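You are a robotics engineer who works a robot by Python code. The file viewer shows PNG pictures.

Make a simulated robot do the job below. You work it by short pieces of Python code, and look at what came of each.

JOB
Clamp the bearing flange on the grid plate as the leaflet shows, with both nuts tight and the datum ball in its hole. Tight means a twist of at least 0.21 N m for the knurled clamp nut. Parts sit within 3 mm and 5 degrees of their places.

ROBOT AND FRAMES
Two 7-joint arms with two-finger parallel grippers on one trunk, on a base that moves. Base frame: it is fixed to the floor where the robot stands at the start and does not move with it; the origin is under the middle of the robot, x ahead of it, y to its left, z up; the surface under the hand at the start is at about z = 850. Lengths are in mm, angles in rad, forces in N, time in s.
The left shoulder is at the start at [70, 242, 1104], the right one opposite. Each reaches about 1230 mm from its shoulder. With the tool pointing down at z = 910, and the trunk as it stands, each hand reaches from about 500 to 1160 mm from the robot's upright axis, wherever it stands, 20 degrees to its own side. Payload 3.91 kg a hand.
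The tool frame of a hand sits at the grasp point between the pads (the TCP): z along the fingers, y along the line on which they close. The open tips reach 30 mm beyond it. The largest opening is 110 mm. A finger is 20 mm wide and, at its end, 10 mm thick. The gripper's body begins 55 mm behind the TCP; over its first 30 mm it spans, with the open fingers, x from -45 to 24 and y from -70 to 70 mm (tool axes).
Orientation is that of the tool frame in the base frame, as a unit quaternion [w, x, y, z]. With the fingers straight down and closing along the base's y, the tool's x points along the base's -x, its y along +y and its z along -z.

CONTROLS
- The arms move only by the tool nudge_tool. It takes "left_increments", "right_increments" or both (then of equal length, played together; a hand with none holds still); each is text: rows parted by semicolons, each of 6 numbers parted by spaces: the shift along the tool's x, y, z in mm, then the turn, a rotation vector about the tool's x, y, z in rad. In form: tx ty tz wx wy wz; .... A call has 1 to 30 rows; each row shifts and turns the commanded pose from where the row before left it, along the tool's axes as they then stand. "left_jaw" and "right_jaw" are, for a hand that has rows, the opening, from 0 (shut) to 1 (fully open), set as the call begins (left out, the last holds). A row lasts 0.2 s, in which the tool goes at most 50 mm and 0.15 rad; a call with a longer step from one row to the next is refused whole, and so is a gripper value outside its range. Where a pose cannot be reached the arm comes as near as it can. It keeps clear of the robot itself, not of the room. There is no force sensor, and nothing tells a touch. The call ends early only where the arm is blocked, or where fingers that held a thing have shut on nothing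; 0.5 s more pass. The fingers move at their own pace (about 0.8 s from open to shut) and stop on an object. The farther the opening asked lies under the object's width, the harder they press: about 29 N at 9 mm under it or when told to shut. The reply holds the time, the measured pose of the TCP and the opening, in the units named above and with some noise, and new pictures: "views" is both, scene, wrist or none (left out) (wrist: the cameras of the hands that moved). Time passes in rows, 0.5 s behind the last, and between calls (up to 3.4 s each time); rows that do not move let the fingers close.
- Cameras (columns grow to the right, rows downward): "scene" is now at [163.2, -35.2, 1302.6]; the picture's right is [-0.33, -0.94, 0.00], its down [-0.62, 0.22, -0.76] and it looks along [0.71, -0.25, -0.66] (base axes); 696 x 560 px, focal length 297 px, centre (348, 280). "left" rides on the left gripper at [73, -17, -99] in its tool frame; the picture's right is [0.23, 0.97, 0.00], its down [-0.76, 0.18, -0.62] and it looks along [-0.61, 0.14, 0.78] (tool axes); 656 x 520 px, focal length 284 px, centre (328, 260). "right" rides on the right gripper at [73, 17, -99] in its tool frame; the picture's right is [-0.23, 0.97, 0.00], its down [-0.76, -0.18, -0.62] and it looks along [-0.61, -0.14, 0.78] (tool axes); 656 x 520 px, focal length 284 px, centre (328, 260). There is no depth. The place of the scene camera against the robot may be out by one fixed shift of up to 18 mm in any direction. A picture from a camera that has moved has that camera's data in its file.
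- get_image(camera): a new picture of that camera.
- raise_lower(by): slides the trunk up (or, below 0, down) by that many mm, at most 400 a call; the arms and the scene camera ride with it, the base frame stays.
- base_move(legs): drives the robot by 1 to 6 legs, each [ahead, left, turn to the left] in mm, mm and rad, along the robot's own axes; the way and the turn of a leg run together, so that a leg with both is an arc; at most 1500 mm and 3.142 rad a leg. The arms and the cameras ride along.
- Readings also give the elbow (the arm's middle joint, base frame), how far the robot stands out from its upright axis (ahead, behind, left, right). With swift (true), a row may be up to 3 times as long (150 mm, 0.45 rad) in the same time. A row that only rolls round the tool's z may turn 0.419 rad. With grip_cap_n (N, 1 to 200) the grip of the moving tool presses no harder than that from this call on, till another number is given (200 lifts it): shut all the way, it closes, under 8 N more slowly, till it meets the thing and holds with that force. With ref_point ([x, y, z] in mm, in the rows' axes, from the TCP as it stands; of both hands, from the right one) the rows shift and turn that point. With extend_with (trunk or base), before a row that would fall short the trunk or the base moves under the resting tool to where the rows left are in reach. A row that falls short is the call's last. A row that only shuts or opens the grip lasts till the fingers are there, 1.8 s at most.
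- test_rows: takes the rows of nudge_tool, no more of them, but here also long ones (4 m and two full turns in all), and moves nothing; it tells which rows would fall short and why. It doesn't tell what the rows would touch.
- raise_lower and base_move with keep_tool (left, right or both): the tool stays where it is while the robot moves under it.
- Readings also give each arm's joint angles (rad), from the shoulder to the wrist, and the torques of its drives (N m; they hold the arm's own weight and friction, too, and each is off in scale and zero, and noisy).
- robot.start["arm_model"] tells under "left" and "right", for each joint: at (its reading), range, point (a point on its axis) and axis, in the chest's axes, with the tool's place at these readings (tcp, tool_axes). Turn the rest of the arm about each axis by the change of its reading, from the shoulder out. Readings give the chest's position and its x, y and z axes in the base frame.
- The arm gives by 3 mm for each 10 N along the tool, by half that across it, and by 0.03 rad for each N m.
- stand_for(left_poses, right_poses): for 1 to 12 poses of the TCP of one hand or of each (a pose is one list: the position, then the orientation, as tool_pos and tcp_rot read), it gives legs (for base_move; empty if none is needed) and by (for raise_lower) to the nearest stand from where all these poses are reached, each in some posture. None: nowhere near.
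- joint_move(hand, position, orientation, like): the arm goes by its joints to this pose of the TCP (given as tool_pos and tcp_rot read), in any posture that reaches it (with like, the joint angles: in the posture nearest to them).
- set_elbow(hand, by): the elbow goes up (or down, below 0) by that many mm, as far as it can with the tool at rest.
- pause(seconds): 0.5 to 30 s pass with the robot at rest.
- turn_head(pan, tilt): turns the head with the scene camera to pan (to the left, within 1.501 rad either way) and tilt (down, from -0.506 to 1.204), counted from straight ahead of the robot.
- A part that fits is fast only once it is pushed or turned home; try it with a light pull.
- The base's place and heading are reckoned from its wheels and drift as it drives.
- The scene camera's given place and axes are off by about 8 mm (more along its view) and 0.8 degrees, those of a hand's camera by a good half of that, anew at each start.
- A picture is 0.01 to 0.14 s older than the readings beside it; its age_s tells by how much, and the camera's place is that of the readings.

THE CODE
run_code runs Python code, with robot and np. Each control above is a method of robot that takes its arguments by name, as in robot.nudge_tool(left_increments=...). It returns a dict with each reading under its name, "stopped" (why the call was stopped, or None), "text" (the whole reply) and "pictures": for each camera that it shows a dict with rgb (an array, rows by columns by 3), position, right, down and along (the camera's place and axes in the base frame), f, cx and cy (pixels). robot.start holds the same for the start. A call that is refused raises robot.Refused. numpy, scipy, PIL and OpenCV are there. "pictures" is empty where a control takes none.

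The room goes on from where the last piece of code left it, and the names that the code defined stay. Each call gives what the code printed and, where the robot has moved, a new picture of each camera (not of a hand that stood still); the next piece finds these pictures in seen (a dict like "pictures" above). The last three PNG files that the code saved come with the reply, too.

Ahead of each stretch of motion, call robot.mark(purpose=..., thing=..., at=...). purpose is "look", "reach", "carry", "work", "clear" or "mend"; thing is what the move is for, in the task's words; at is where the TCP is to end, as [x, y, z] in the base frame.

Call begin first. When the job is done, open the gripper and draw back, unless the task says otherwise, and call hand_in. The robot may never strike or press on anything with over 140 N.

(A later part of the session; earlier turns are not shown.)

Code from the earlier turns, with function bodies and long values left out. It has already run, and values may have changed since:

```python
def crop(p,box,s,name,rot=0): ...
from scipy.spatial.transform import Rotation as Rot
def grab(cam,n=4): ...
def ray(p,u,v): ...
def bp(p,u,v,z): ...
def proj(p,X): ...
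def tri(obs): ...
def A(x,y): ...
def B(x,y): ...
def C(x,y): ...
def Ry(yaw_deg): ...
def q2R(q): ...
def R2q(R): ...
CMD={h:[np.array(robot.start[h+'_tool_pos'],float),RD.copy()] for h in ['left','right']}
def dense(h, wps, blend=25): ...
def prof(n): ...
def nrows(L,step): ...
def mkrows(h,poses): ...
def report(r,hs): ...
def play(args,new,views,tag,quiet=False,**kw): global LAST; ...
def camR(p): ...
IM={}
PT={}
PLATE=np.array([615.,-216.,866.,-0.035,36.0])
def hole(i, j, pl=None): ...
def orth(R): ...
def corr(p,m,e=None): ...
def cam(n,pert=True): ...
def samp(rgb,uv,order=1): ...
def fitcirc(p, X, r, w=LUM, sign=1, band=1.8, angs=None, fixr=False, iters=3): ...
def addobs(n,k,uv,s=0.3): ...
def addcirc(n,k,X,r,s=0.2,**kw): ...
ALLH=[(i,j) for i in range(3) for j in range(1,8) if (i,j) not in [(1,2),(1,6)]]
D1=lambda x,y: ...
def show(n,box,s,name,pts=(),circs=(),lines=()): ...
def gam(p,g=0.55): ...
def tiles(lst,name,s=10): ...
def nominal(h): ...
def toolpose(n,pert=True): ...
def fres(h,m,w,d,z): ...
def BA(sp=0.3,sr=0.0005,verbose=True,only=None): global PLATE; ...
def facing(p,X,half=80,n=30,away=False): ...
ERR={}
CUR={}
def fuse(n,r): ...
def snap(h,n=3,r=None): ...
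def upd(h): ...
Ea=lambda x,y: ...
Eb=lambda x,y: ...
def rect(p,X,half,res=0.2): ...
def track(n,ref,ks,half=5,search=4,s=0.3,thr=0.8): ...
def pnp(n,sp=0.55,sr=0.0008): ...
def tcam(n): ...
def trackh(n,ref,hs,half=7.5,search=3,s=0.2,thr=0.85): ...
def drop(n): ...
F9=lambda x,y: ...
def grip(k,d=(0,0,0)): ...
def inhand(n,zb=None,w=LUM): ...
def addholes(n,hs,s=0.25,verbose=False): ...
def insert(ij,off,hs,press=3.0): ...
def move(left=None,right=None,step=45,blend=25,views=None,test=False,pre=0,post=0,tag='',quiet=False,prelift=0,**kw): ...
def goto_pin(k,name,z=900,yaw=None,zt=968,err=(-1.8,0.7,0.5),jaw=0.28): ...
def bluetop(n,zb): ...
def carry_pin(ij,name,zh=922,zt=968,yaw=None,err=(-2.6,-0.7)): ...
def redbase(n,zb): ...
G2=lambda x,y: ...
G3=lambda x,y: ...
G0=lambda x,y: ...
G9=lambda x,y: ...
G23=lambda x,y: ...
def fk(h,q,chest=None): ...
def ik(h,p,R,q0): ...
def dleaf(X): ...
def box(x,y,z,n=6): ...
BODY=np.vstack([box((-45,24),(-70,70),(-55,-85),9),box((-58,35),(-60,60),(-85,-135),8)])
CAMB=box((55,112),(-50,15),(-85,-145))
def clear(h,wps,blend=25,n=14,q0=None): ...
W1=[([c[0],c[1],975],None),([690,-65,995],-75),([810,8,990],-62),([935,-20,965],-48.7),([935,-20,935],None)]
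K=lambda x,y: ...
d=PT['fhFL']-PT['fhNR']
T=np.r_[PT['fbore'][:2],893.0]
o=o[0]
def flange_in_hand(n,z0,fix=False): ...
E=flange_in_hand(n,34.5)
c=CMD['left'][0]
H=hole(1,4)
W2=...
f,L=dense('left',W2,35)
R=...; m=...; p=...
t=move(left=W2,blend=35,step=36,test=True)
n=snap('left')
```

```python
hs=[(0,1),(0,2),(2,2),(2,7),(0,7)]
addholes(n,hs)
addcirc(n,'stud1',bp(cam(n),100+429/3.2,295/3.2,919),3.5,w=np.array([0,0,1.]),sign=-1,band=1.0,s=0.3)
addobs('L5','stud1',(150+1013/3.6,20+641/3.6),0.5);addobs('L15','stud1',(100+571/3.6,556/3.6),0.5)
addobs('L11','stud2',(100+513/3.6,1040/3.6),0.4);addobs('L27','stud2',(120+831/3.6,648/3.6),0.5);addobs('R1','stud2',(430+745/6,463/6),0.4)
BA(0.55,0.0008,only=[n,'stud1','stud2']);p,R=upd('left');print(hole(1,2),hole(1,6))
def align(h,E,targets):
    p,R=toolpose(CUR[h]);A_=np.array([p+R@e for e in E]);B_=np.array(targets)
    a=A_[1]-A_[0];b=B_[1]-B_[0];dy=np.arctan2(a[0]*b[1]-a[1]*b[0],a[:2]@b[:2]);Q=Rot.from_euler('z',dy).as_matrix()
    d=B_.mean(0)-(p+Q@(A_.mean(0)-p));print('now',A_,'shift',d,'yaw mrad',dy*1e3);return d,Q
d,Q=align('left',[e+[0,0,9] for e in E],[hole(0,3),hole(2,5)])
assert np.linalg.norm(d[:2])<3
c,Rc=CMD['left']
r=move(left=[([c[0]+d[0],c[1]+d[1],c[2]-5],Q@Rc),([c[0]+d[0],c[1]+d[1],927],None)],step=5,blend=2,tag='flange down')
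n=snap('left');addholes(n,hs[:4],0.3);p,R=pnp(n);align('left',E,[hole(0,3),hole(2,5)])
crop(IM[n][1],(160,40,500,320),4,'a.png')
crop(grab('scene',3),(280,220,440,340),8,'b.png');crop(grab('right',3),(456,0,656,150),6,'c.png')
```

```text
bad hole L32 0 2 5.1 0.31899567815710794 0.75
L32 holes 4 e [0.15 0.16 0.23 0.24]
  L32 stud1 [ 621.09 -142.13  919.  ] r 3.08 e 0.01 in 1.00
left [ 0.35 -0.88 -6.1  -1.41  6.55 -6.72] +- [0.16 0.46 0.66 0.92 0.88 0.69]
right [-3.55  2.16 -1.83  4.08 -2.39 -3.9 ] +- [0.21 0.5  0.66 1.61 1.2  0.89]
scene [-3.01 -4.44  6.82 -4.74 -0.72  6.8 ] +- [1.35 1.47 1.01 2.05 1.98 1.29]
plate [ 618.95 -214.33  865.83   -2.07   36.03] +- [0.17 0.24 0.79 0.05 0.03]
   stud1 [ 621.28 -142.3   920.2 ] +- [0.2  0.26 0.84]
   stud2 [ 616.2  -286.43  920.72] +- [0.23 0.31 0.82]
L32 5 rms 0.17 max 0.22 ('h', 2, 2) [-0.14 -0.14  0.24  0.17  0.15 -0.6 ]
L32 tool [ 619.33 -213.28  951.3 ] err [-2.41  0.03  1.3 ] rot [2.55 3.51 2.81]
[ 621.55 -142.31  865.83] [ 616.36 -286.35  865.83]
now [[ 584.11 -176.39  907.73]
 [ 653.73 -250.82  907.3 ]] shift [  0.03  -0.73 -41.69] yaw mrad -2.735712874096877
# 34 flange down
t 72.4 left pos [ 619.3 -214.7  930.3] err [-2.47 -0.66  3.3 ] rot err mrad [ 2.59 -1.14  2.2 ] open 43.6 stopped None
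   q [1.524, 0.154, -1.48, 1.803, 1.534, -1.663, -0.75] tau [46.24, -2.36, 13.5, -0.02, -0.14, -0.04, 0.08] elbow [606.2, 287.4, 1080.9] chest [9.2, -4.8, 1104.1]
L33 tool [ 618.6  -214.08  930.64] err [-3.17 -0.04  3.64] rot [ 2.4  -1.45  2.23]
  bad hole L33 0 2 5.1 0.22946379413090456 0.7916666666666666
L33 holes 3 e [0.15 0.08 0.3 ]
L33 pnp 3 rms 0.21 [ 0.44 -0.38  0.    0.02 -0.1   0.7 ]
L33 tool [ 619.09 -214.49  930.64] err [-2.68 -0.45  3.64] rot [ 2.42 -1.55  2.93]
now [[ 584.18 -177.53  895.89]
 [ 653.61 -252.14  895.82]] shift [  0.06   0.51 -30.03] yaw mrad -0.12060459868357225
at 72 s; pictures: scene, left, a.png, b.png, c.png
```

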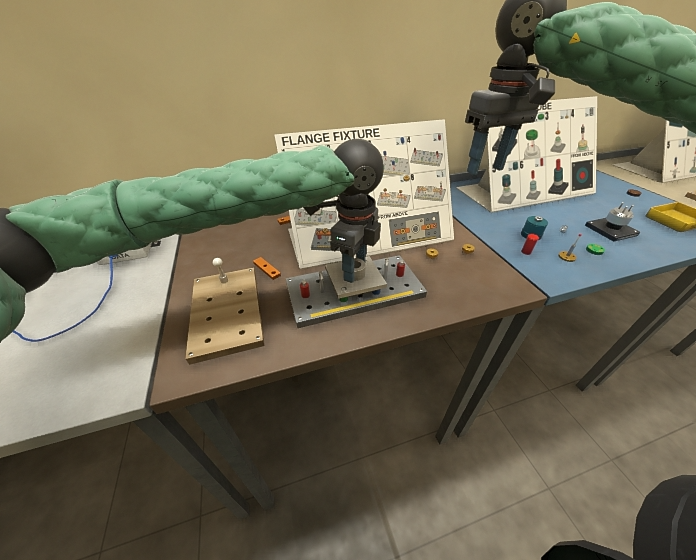

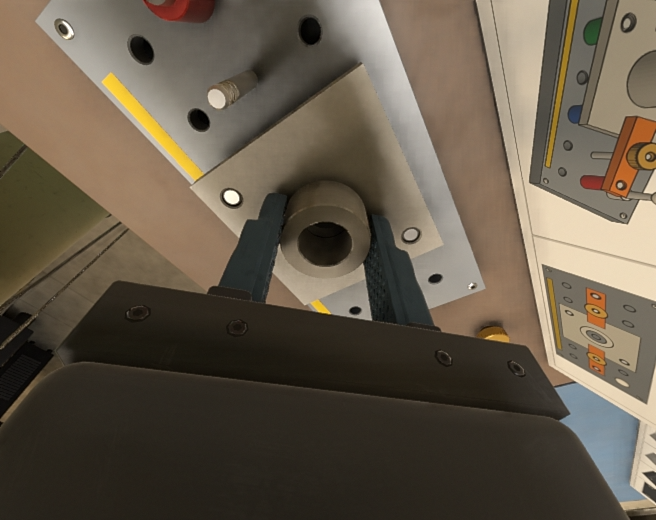

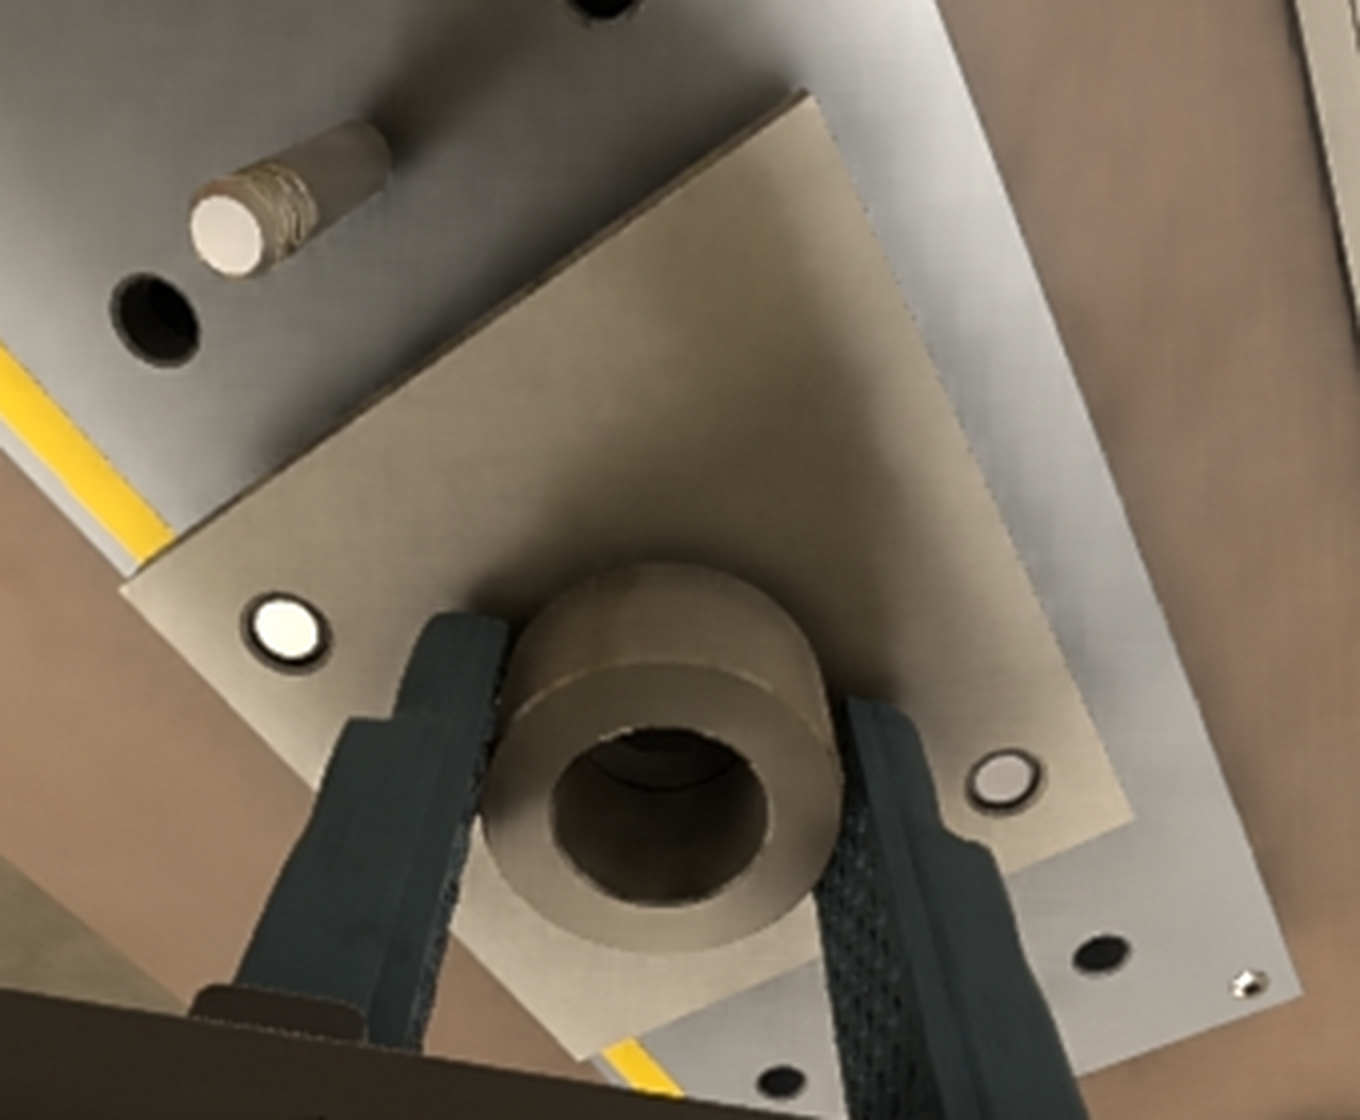

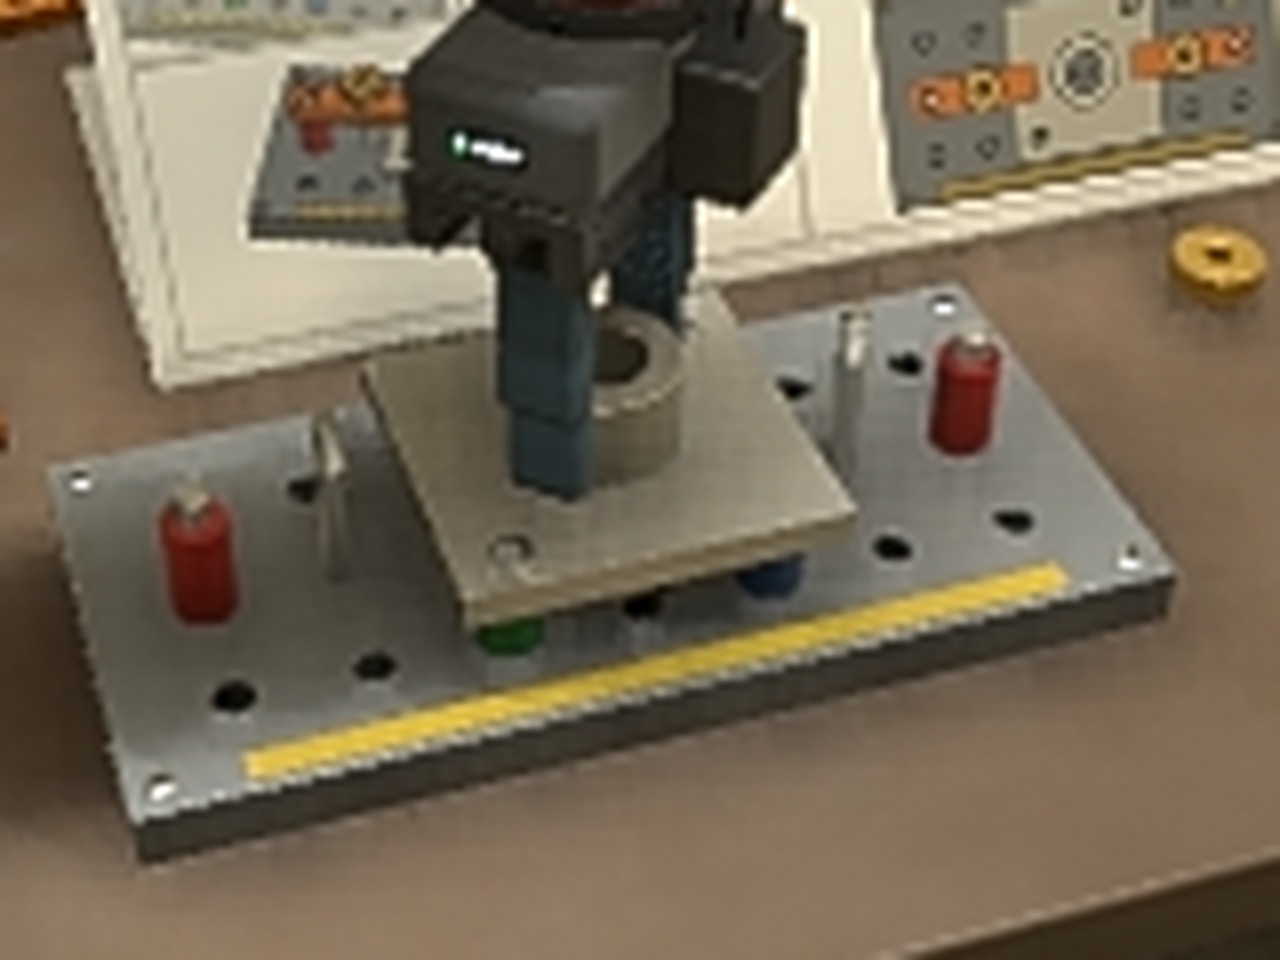

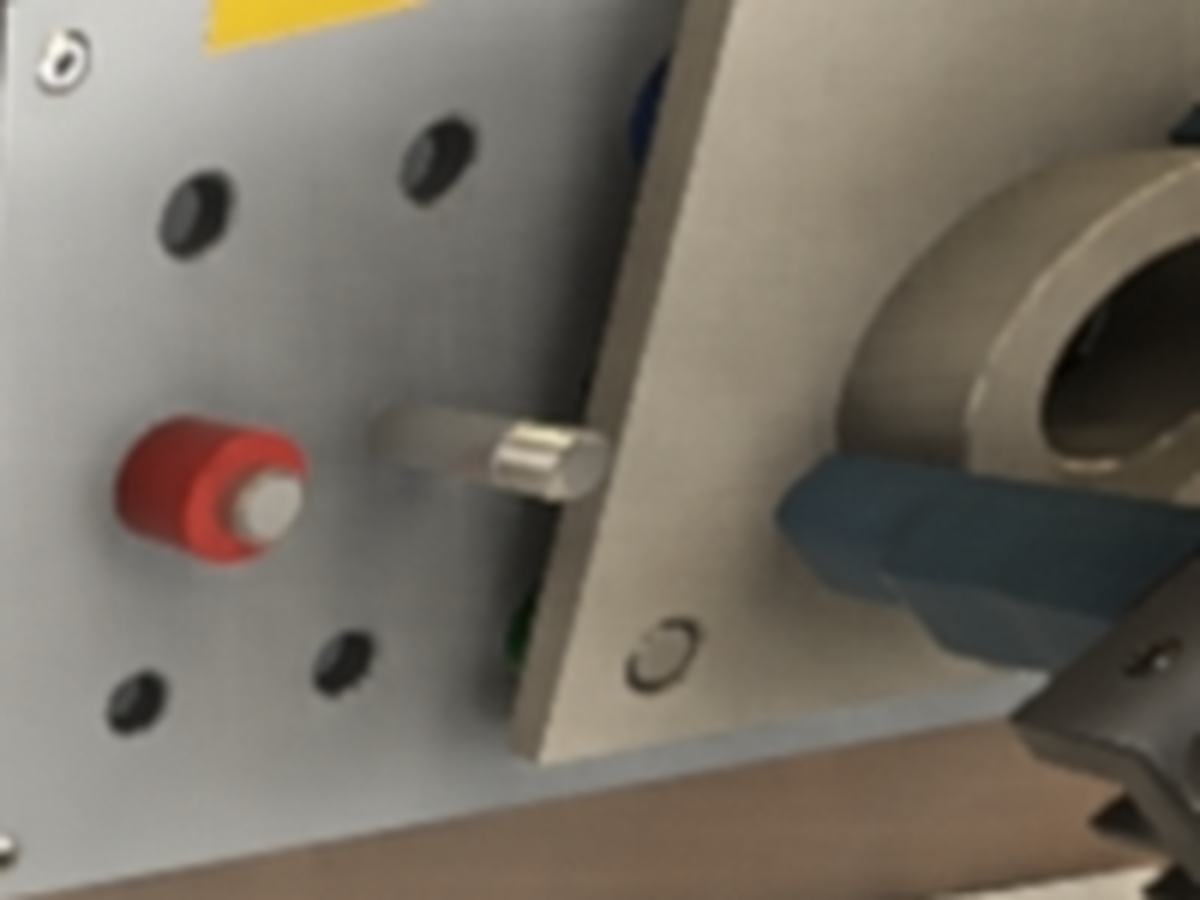

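```python
q=tcam('L33')
print('body corners',[bp(q,u,v,-55) for u,v in [(115,282),(525,346)]])
BODY=np.vstack([box((-26,26),(-62,62),(-55,-115),9),box((-52,0),(-30,30),(-55,-135),8)]);CAMB=box((55,102),(-40,5),(-85,-135));FINGS=box((-10,10),(-36,36),(30,-55))
sa,sb=PT['s1a'],PT['s1b'];ang=np.degrees(np.arctan2(*(sb-sa)[1::-1]));G=(sa+sb)/2;print(ang,G)
c=CMD['left'][0]
W=[([c[0],c[1],975],None),([690,-50,972],ang-180+4),([G[0]+2.5,G[1]+2,935],ang-180),([G[0]+2.5,G[1]+0.3,908],None)]
_=clear('left',W+[([G[0],G[1],881],None)],30,10)
robot.mark(purpose='reach',thing='first clamp strap',at=[749,-47,882])
r=move(left=W,blend=30,step=35,pre=2,prelift=2.5,left_jaw=0.52,tag='over strap1')
n=snap('left')
show(n,(120,40,560,340),3.4,'a.png',pts=[sa,sb,PT['tFR']])
```

```text
body corners [array([ 21.84, -55.14, -55.  ]), array([ 22.38,  54.22, -55.  ])]
24.418440478339267 [748.68 -47.51 857.93]
[ 622. -214.  927.] body 103 cam 106 fing 85 wrist 174 forearm 182 elbow [ 607.  285. 1078.] q [ 1.51  0.16 -1.49  1.78  1.53 -1.65 -0.78]
[ 623. -212.  964.] body 120 cam 124 fing 103 wrist 192 forearm 198 elbow [ 608.  285. 1098.] q [ 1.55  0.16 -1.45  1.77  1.57 -1.68 -0.78]
[ 633. -186.  974.] body 118 cam 119 fing 101 wrist 189 forearm 197 elbow [ 605.  310. 1103.] q [ 1.55  0.2  -1.44  1.79  1.58 -1.69 -0.85]
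[ 648. -150.  974.] body 108 cam 107 fing 90 wrist 177 forearm 187 elbow [ 600.  344. 1101.] q [ 1.55  0.27 -1.44  1.81  1.58 -1.7  -0.95]
[ 663. -114.  973.] body 98 cam 105 fing 79 wrist 166 forearm 182 elbow [ 592.  377. 1100.] q [ 1.55  0.33 -1.43  1.83  1.58 -1.7  -1.05]
[678. -78. 973.] body 87 cam 116 fing 70 wrist 157 forearm 183 elbow [ 582.  409. 1098.] q [ 1.54  0.39 -1.43  1.84  1.58 -1.7  -1.15]
[699. -53. 966.] body 72 cam 120 fing 61 wrist 144 forearm 178 elbow [ 575.  428. 1095.] q [ 1.54  0.43 -1.43  1.82  1.57 -1.69 -1.26]
[731. -47. 947.] body 43 cam 104 fing 43 wrist 113 forearm 153 elbow [ 576.  426. 1087.] q [ 1.52  0.42 -1.45  1.76  1.55 -1.67 -1.36]
[751. -46. 920.] body 25 cam 93 fing 34 wrist 86 forearm 131 elbow [ 577.  421. 1074.] q [ 1.5   0.41 -1.47  1.71  1.52 -1.65 -1.43]
[749. -48. 881.] body 15 cam 90 fing 33 wrist 70 forearm 119 elbow [ 575.  422. 1054.] q [ 1.46  0.41 -1.49  1.71  1.48 -1.61 -1.42]
# 35 over strap1
t 75.5 left pos [749.1 -47.6 908.6] err [-2.08 -0.39  0.6 ] rot err mrad [ 0.    0.   -3.16] open 57.6 stopped None
   q [1.491, 0.419, -1.468, 1.74, 1.501, -1.648, -1.4] tau [50.89, -0.17, 18.2, 1.13, -0.34, -0.09, 0.16] elbow [576.9, 428.8, 1069.0] chest [9.2, -3.3, 1106.0]
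L34 tool [749.22 -47.43 908.97] err [-1.95 -0.22  0.97] rot [ 0.81  0.17 -1.43]
at 75 s; pictures: scene, left, a.png
```

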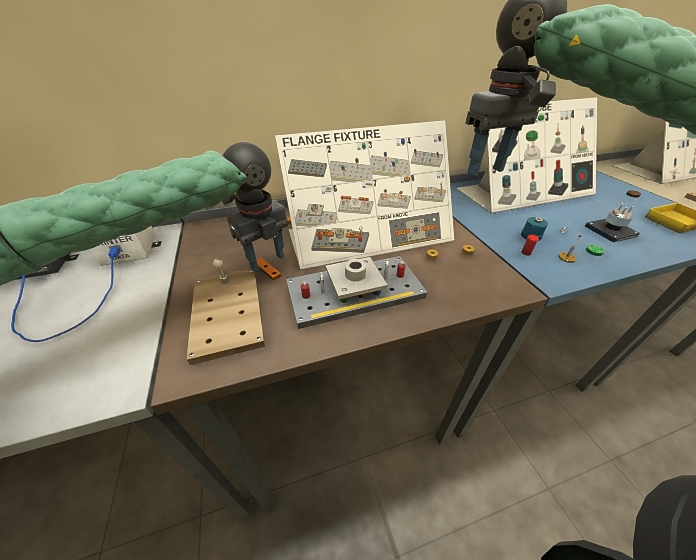

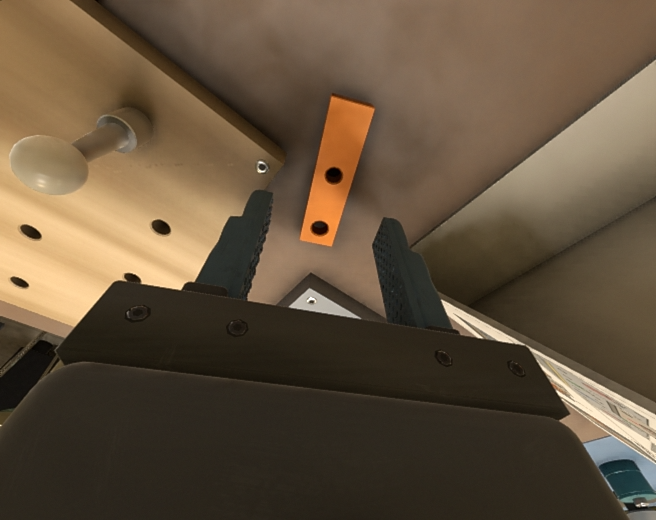

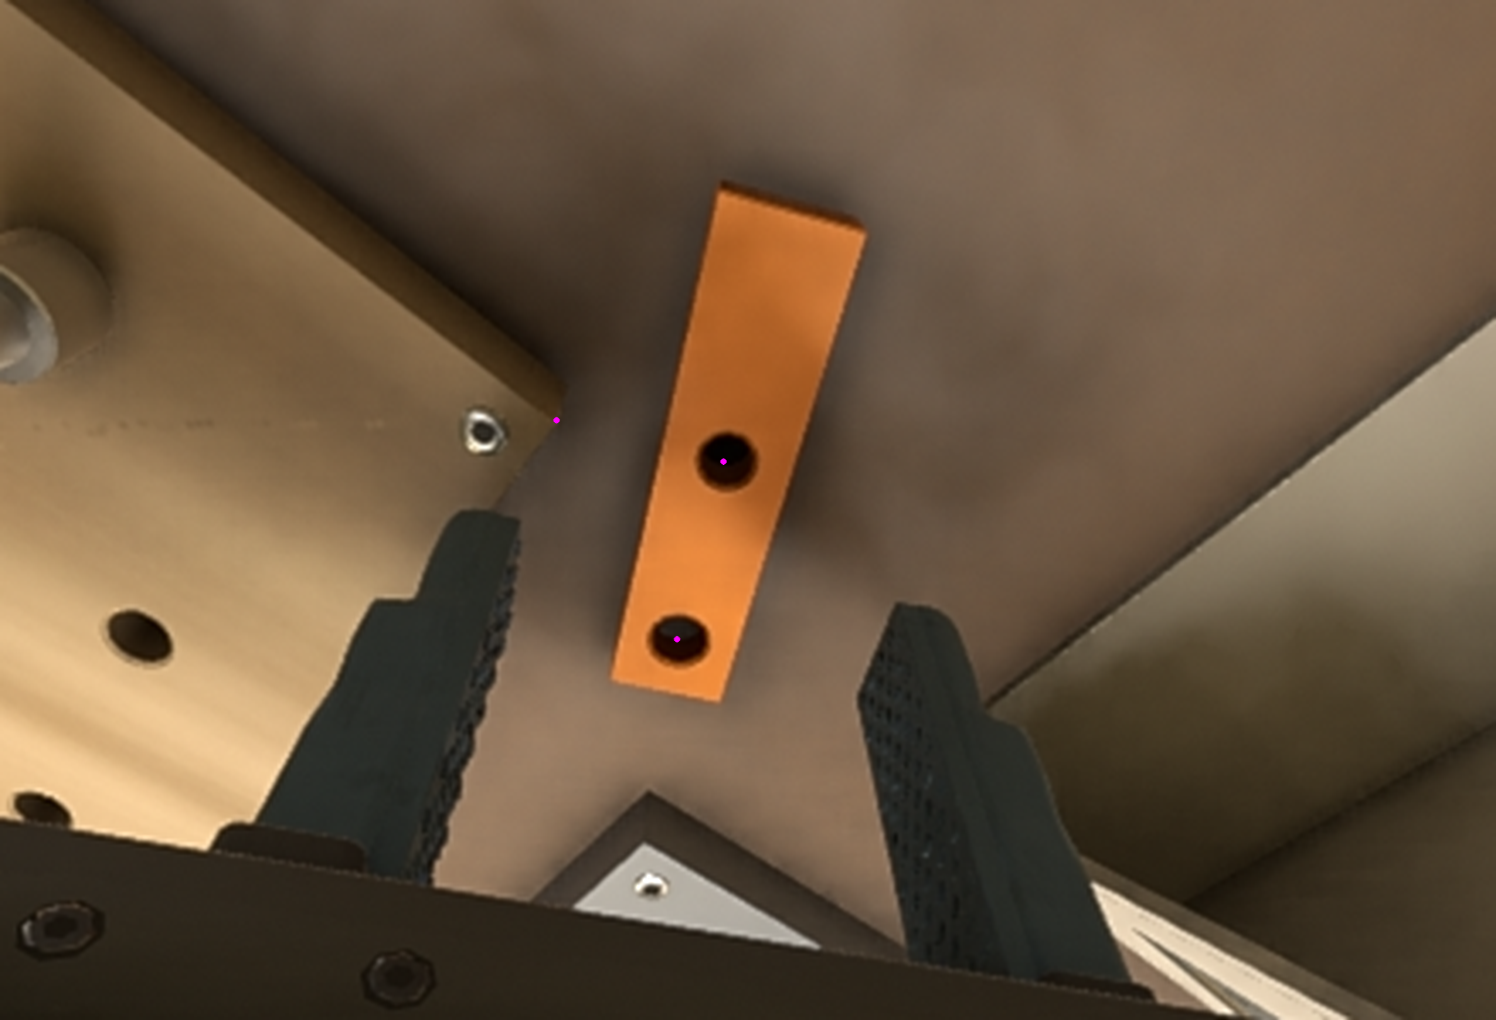

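```python
RCH=np.array([1.,0,0])
addcirc(n,'s1a',sa,5.2,w=RCH,s=0.2);addcirc(n,'s1b',sb,4.4,w=RCH,s=0.2)
K=lambda x,y:(120+x/3.4,40+y/3.4)
addobs(n,'sFR',K(483,432),0.35)
addobs(n,'pFL',K(647,842),0.35);addobs('L23','pFL',(120+1186/3.6,638/3.6),0.4);addobs(n,'pFLb',K(649,790),0.4);addobs('L23','pFLb',(120+1155/3.6,601/3.6),0.5)
addcirc('L23','s1a',sa,5.2,w=RCH,s=0.3);addcirc('L23','s1b',sb,4.4,w=RCH,s=0.3)
BA(0.55,0.0008,only=[n,'s1a','s1b','pFL','pFLb','fNLb']);upd('left')
sa,sb=PT['s1a'],PT['s1b'];ang=np.degrees(np.arctan2(*(sb-sa)[1::-1]));G=(sa+sb)/2;print(ang,G,np.linalg.norm(sb-sa))
print([bp(cam(n),*K(*uv),858.6) for uv in [(720,189),(867,234),(611,680),(721,704)]])
T=np.r_[G[:2],881.7]-ERR['left']+[0.3,0,0.4]
r=move(left=[(T,None)],step=9,pre=2,left_jaw=0.28,tag='down strap1')
n=snap('left')
def strap_in_hand(n,z0,xs=(-18,18),fix=True,band=3):
    q=tcam(n);E=[np.array([xs[0],0,z0]),np.array([xs[1],0,z0])]
    o=[fitcirc(q,e,rr,w=RCH,band=band) for e,rr in zip(E,(5.2,4.4))]
    o=[fitcirc(q,a[0],a[1],w=RCH,band=1) for a in o]
    E=[a[0] for a in o];print('strap holes in hand',E,[np.round(a[1:],2) for a in o],'d',np.linalg.norm(E[0]-E[1]));return E
addcirc(n,'s1a',sa,5.2,w=RCH,s=0.2,band=2.5);addcirc(n,'s1b',sb,4.4,w=RCH,s=0.2,band=2.5);track(n,'L34',['sFR']);p,R=pnp(n)
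E=strap_in_hand(n,p[2]-sb[2])
crop(IM[n][1],(200,80,460,330),5,'a.png')
```

```text
L34 s1a [732.16 -55.54 857.76] r 5.82 e 0.13 in 0.79
  L34 s1b [765.05 -40.82 858.1 ] r 5.00 e 0.14 in 1.00
  L23 s1a [732.35 -55.19 857.76] r 5.29 e 0.12 in 0.98
  L23 s1b [765.01 -40.3  858.1 ] r 4.40 e 0.15 in 0.96
left [ 0.36 -0.87 -6.15 -1.34  6.49 -6.7 ] +- [0.15 0.46 0.64 0.89 0.85 0.68]
right [-3.53  2.17 -1.86  4.13 -2.55 -3.8 ] +- [0.21 0.5  0.65 1.6  1.18 0.89]
scene [-3.2  -4.48  6.82 -4.79 -0.46  6.92] +- [1.34 1.46 1.01 2.04 1.97 1.28]
plate [ 618.91 -214.29  865.88   -2.08   36.03] +- [0.16 0.22 0.78 0.04 0.03]
   fNLb [884.87  31.09 849.29] +- [0.86 0.51 1.02]
   pFL [692.35 -76.9  865.31] +- [0.29 0.32 0.88]
   pFLb [692.17 -76.68 848.68] +- [0.33 0.36 0.93]
   s1a [732.29 -55.01 857.79] +- [0.24 0.26 0.82]
   s1b [765.05 -40.31 858.01] +- [0.25 0.27 0.81]
L34 5 rms 0.13 max 0.22 pFLb [-0.02  0.41 -0.17  0.14  0.01  0.12]
L34 tool [749.21 -47.01 908.8 ] err [-1.97  0.19  0.8 ] rot [ 0.94  0.18 -1.31]
24.177558289082974 [748.67 -47.66 857.9 ] 35.91003709645541
[array([795.53, -14.65, 858.6 ]), array([804.04, -34.71, 858.6 ]), array([717.74, -49.59, 858.6 ]), array([726.32, -69.85, 858.6 ])]
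# 36 down strap1
t 77.4 left pos [748.6 -47.8 882.6] err [-2.34  0.05  1.3 ] rot err mrad [ 1.53  2.38 -3.16] open 30.7 stopped None
   q [1.463, 0.419, -1.484, 1.738, 1.471, -1.627, -1.401] tau [51.02, 1.13, 17.82, 1.05, -0.15, -0.17, 0.01] elbow [576.0, 428.8, 1054.6] chest [9.3, -3.3, 1105.9]
L35 tool [748.14 -47.85 881.82] err [-2.79  0.01  0.52] rot [ 2.27  1.06 -1.64]
  L35 s1a [731.39 -55.62 857.79] r 5.88 e 0.11 in 0.96
  L35 s1b [764.6  -41.03 858.01] r 5.03 e 0.16 in 0.75
L35 sFR(-0.7,-0.4|0.86)
L35 pnp 3 rms 0.24 [ 0.19  0.33 -0.84  0.16 -0.16  0.21]
L35 tool [748.36 -47.51 880.96] err [-2.57  0.34 -0.34] rot [ 2.43  0.9  -1.43]
strap holes in hand [array([-17.66,   0.11,  22.96]), array([18.76,  0.13, 22.96])] [array([5.84, 0.15, 1.  ]), array([4.41, 0.12, 0.92])] d 36.42587020021975
at 77 s; pictures: scene, left, a.png
```

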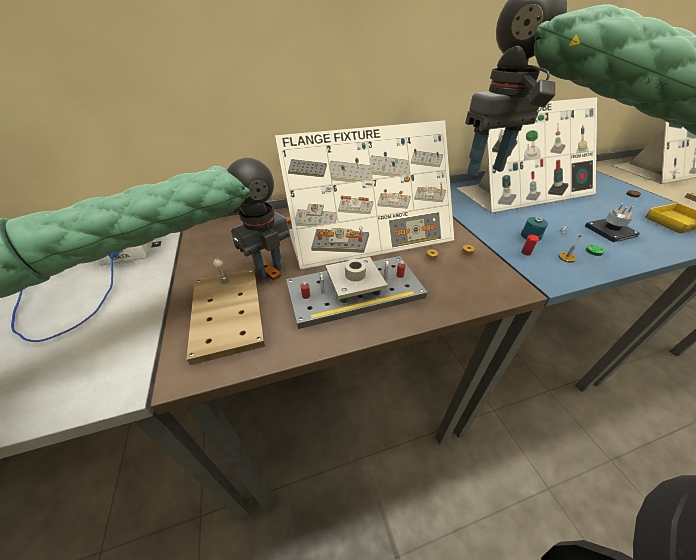

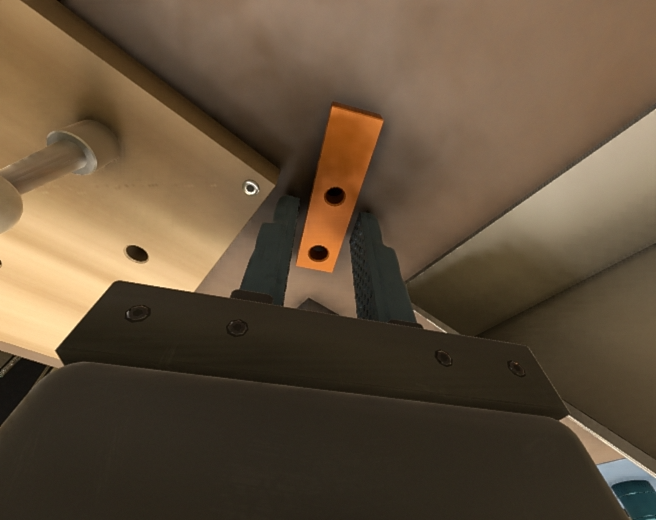

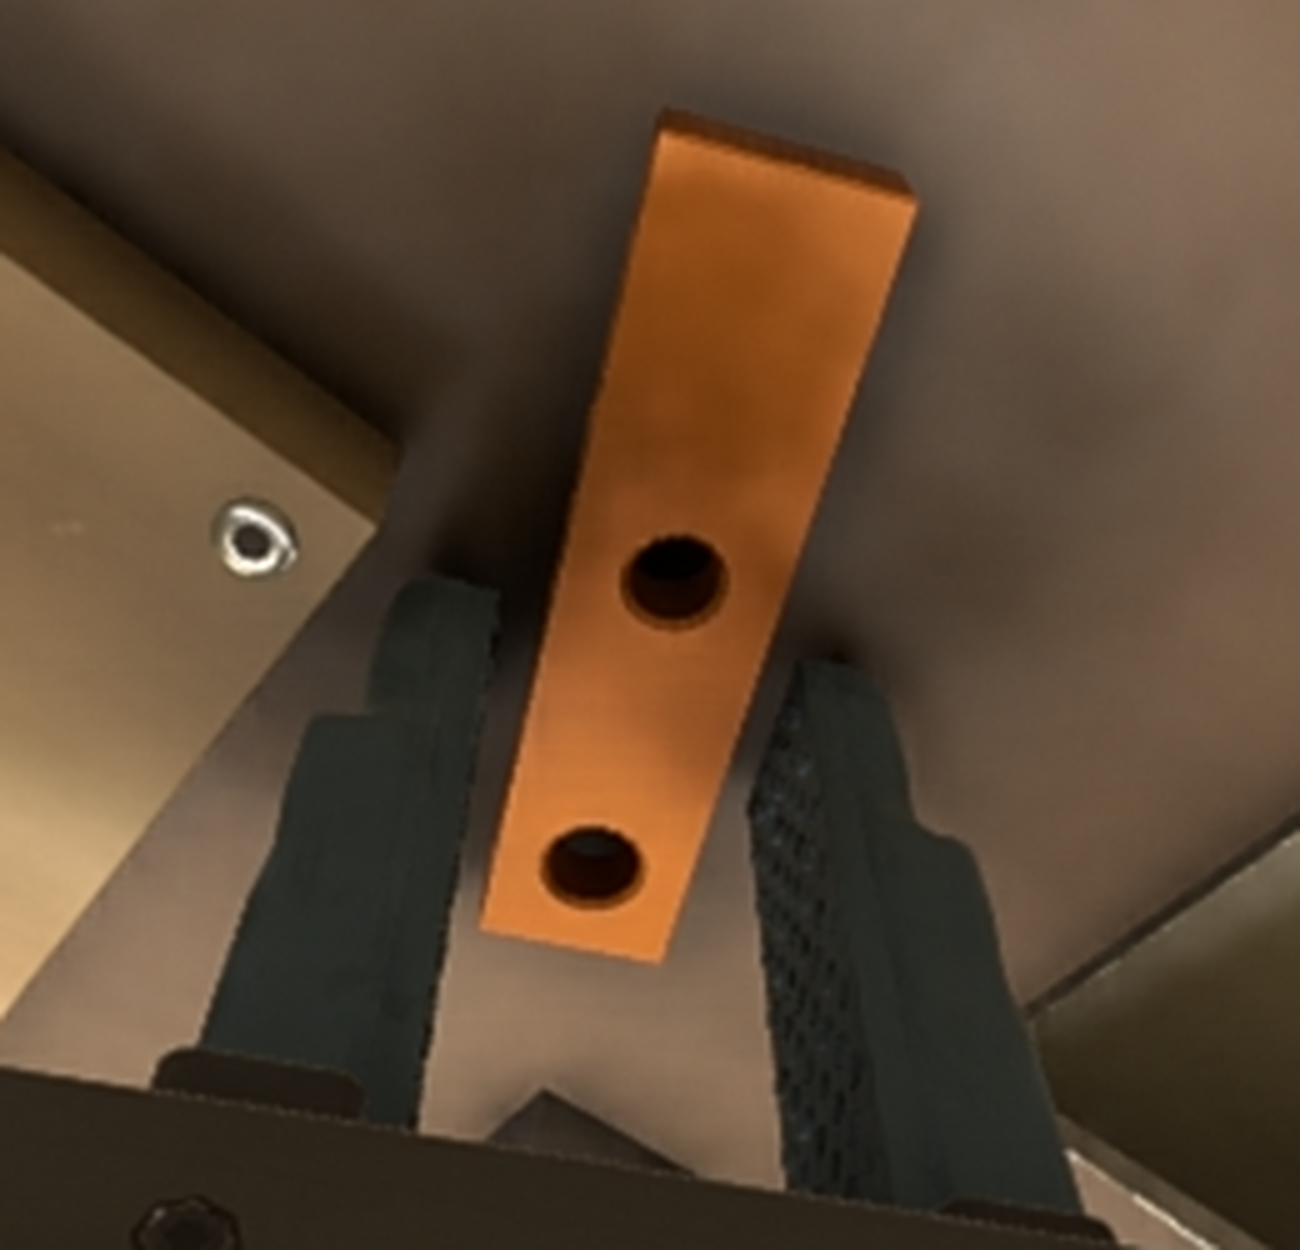

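```python
r=move(left=[(CMD['left'][0]+[0,0,0.01],None)],post=1,left_jaw=0,tag='grip strap1')
n=snap('left');g1=n
assert 18<r['left_opening']<24
c=CMD['left'][0];H=(hole(1,6)+hole(1,7))/2;YP=-90+np.degrees(PLATE[3])
W=[([c[0],c[1],925],None),([680,-70,978],-143),([H[0]+3.3,-230,980],YP-6),([H[0]+3.3,H[1]+0.3,978],YP),([H[0]+3.3,H[1]+0.3,961],None)]
def minclear(h,W,blend):
    f,L=dense(h,W,blend);return min(min(dleaf(p+BODY@R.T).min(),dleaf(p+CAMB@R.T).min()) for p,R in [f(s) for s in np.linspace(0,L,60)])
print(minclear('left',W,30))
robot.mark(purpose='carry',thing='first clamp strap',at=[616,-304,929])
r=move(left=W,blend=30,step=34,tag='strap1 over stud')
n=snap('left')
show(n,(120,0,540,330),3.4,'a.png',circs=[(hole(*h),5.2) for h in ALLH])
tiles([(IM[k][1]['rgb'],(280,90,400,290)) for k in [g1,n]],'b.png',6)
crop(grab('right',3),(456,0,656,150),6,'c.png')
```

```text
# 37 grip strap1
t 78.4 left pos [748.2 -48.  882.6] err [-2.74 -0.15  1.29] rot err mrad [ 1.96  0.42 -0.78] open 21.0 stopped None
   q [1.461, 0.417, -1.484, 1.738, 1.473, -1.628, -1.401] tau [50.83, -1.27, 17.64, -0.62, -0.15, -0.31, 0.23] elbow [576.0, 428.8, 1054.6] chest [9.3, -3.3, 1105.9]
L36 tool [747.78 -48.05 881.79] err [-3.15 -0.2   0.48] rot [ 2.93  0.71 -0.45]
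14.309319985801887
# 38 strap1 over stud
t 82.4 left pos [ 616.4 -303.9  960.5] err [-2.55  0.1  -0.5 ] rot err mrad [-0.05 -2.83 -6.18] open 21.0 stopped None
   q [1.569, -0.012, -1.464, 1.642, 1.564, -1.676, 0.042] tau [49.83, -1.02, 18.23, -1.57, -0.15, -0.32, -0.06] elbow [608.4, 198.8, 1105.0] chest [10.4, -6.1, 1101.7]
L37 tool [ 616.09 -304.21  959.71] err [-2.86 -0.2  -1.29] rot [ 0.15 -3.26 -5.99]
at 82 s; pictures: scene, left, a.png, b.png, c.png
```

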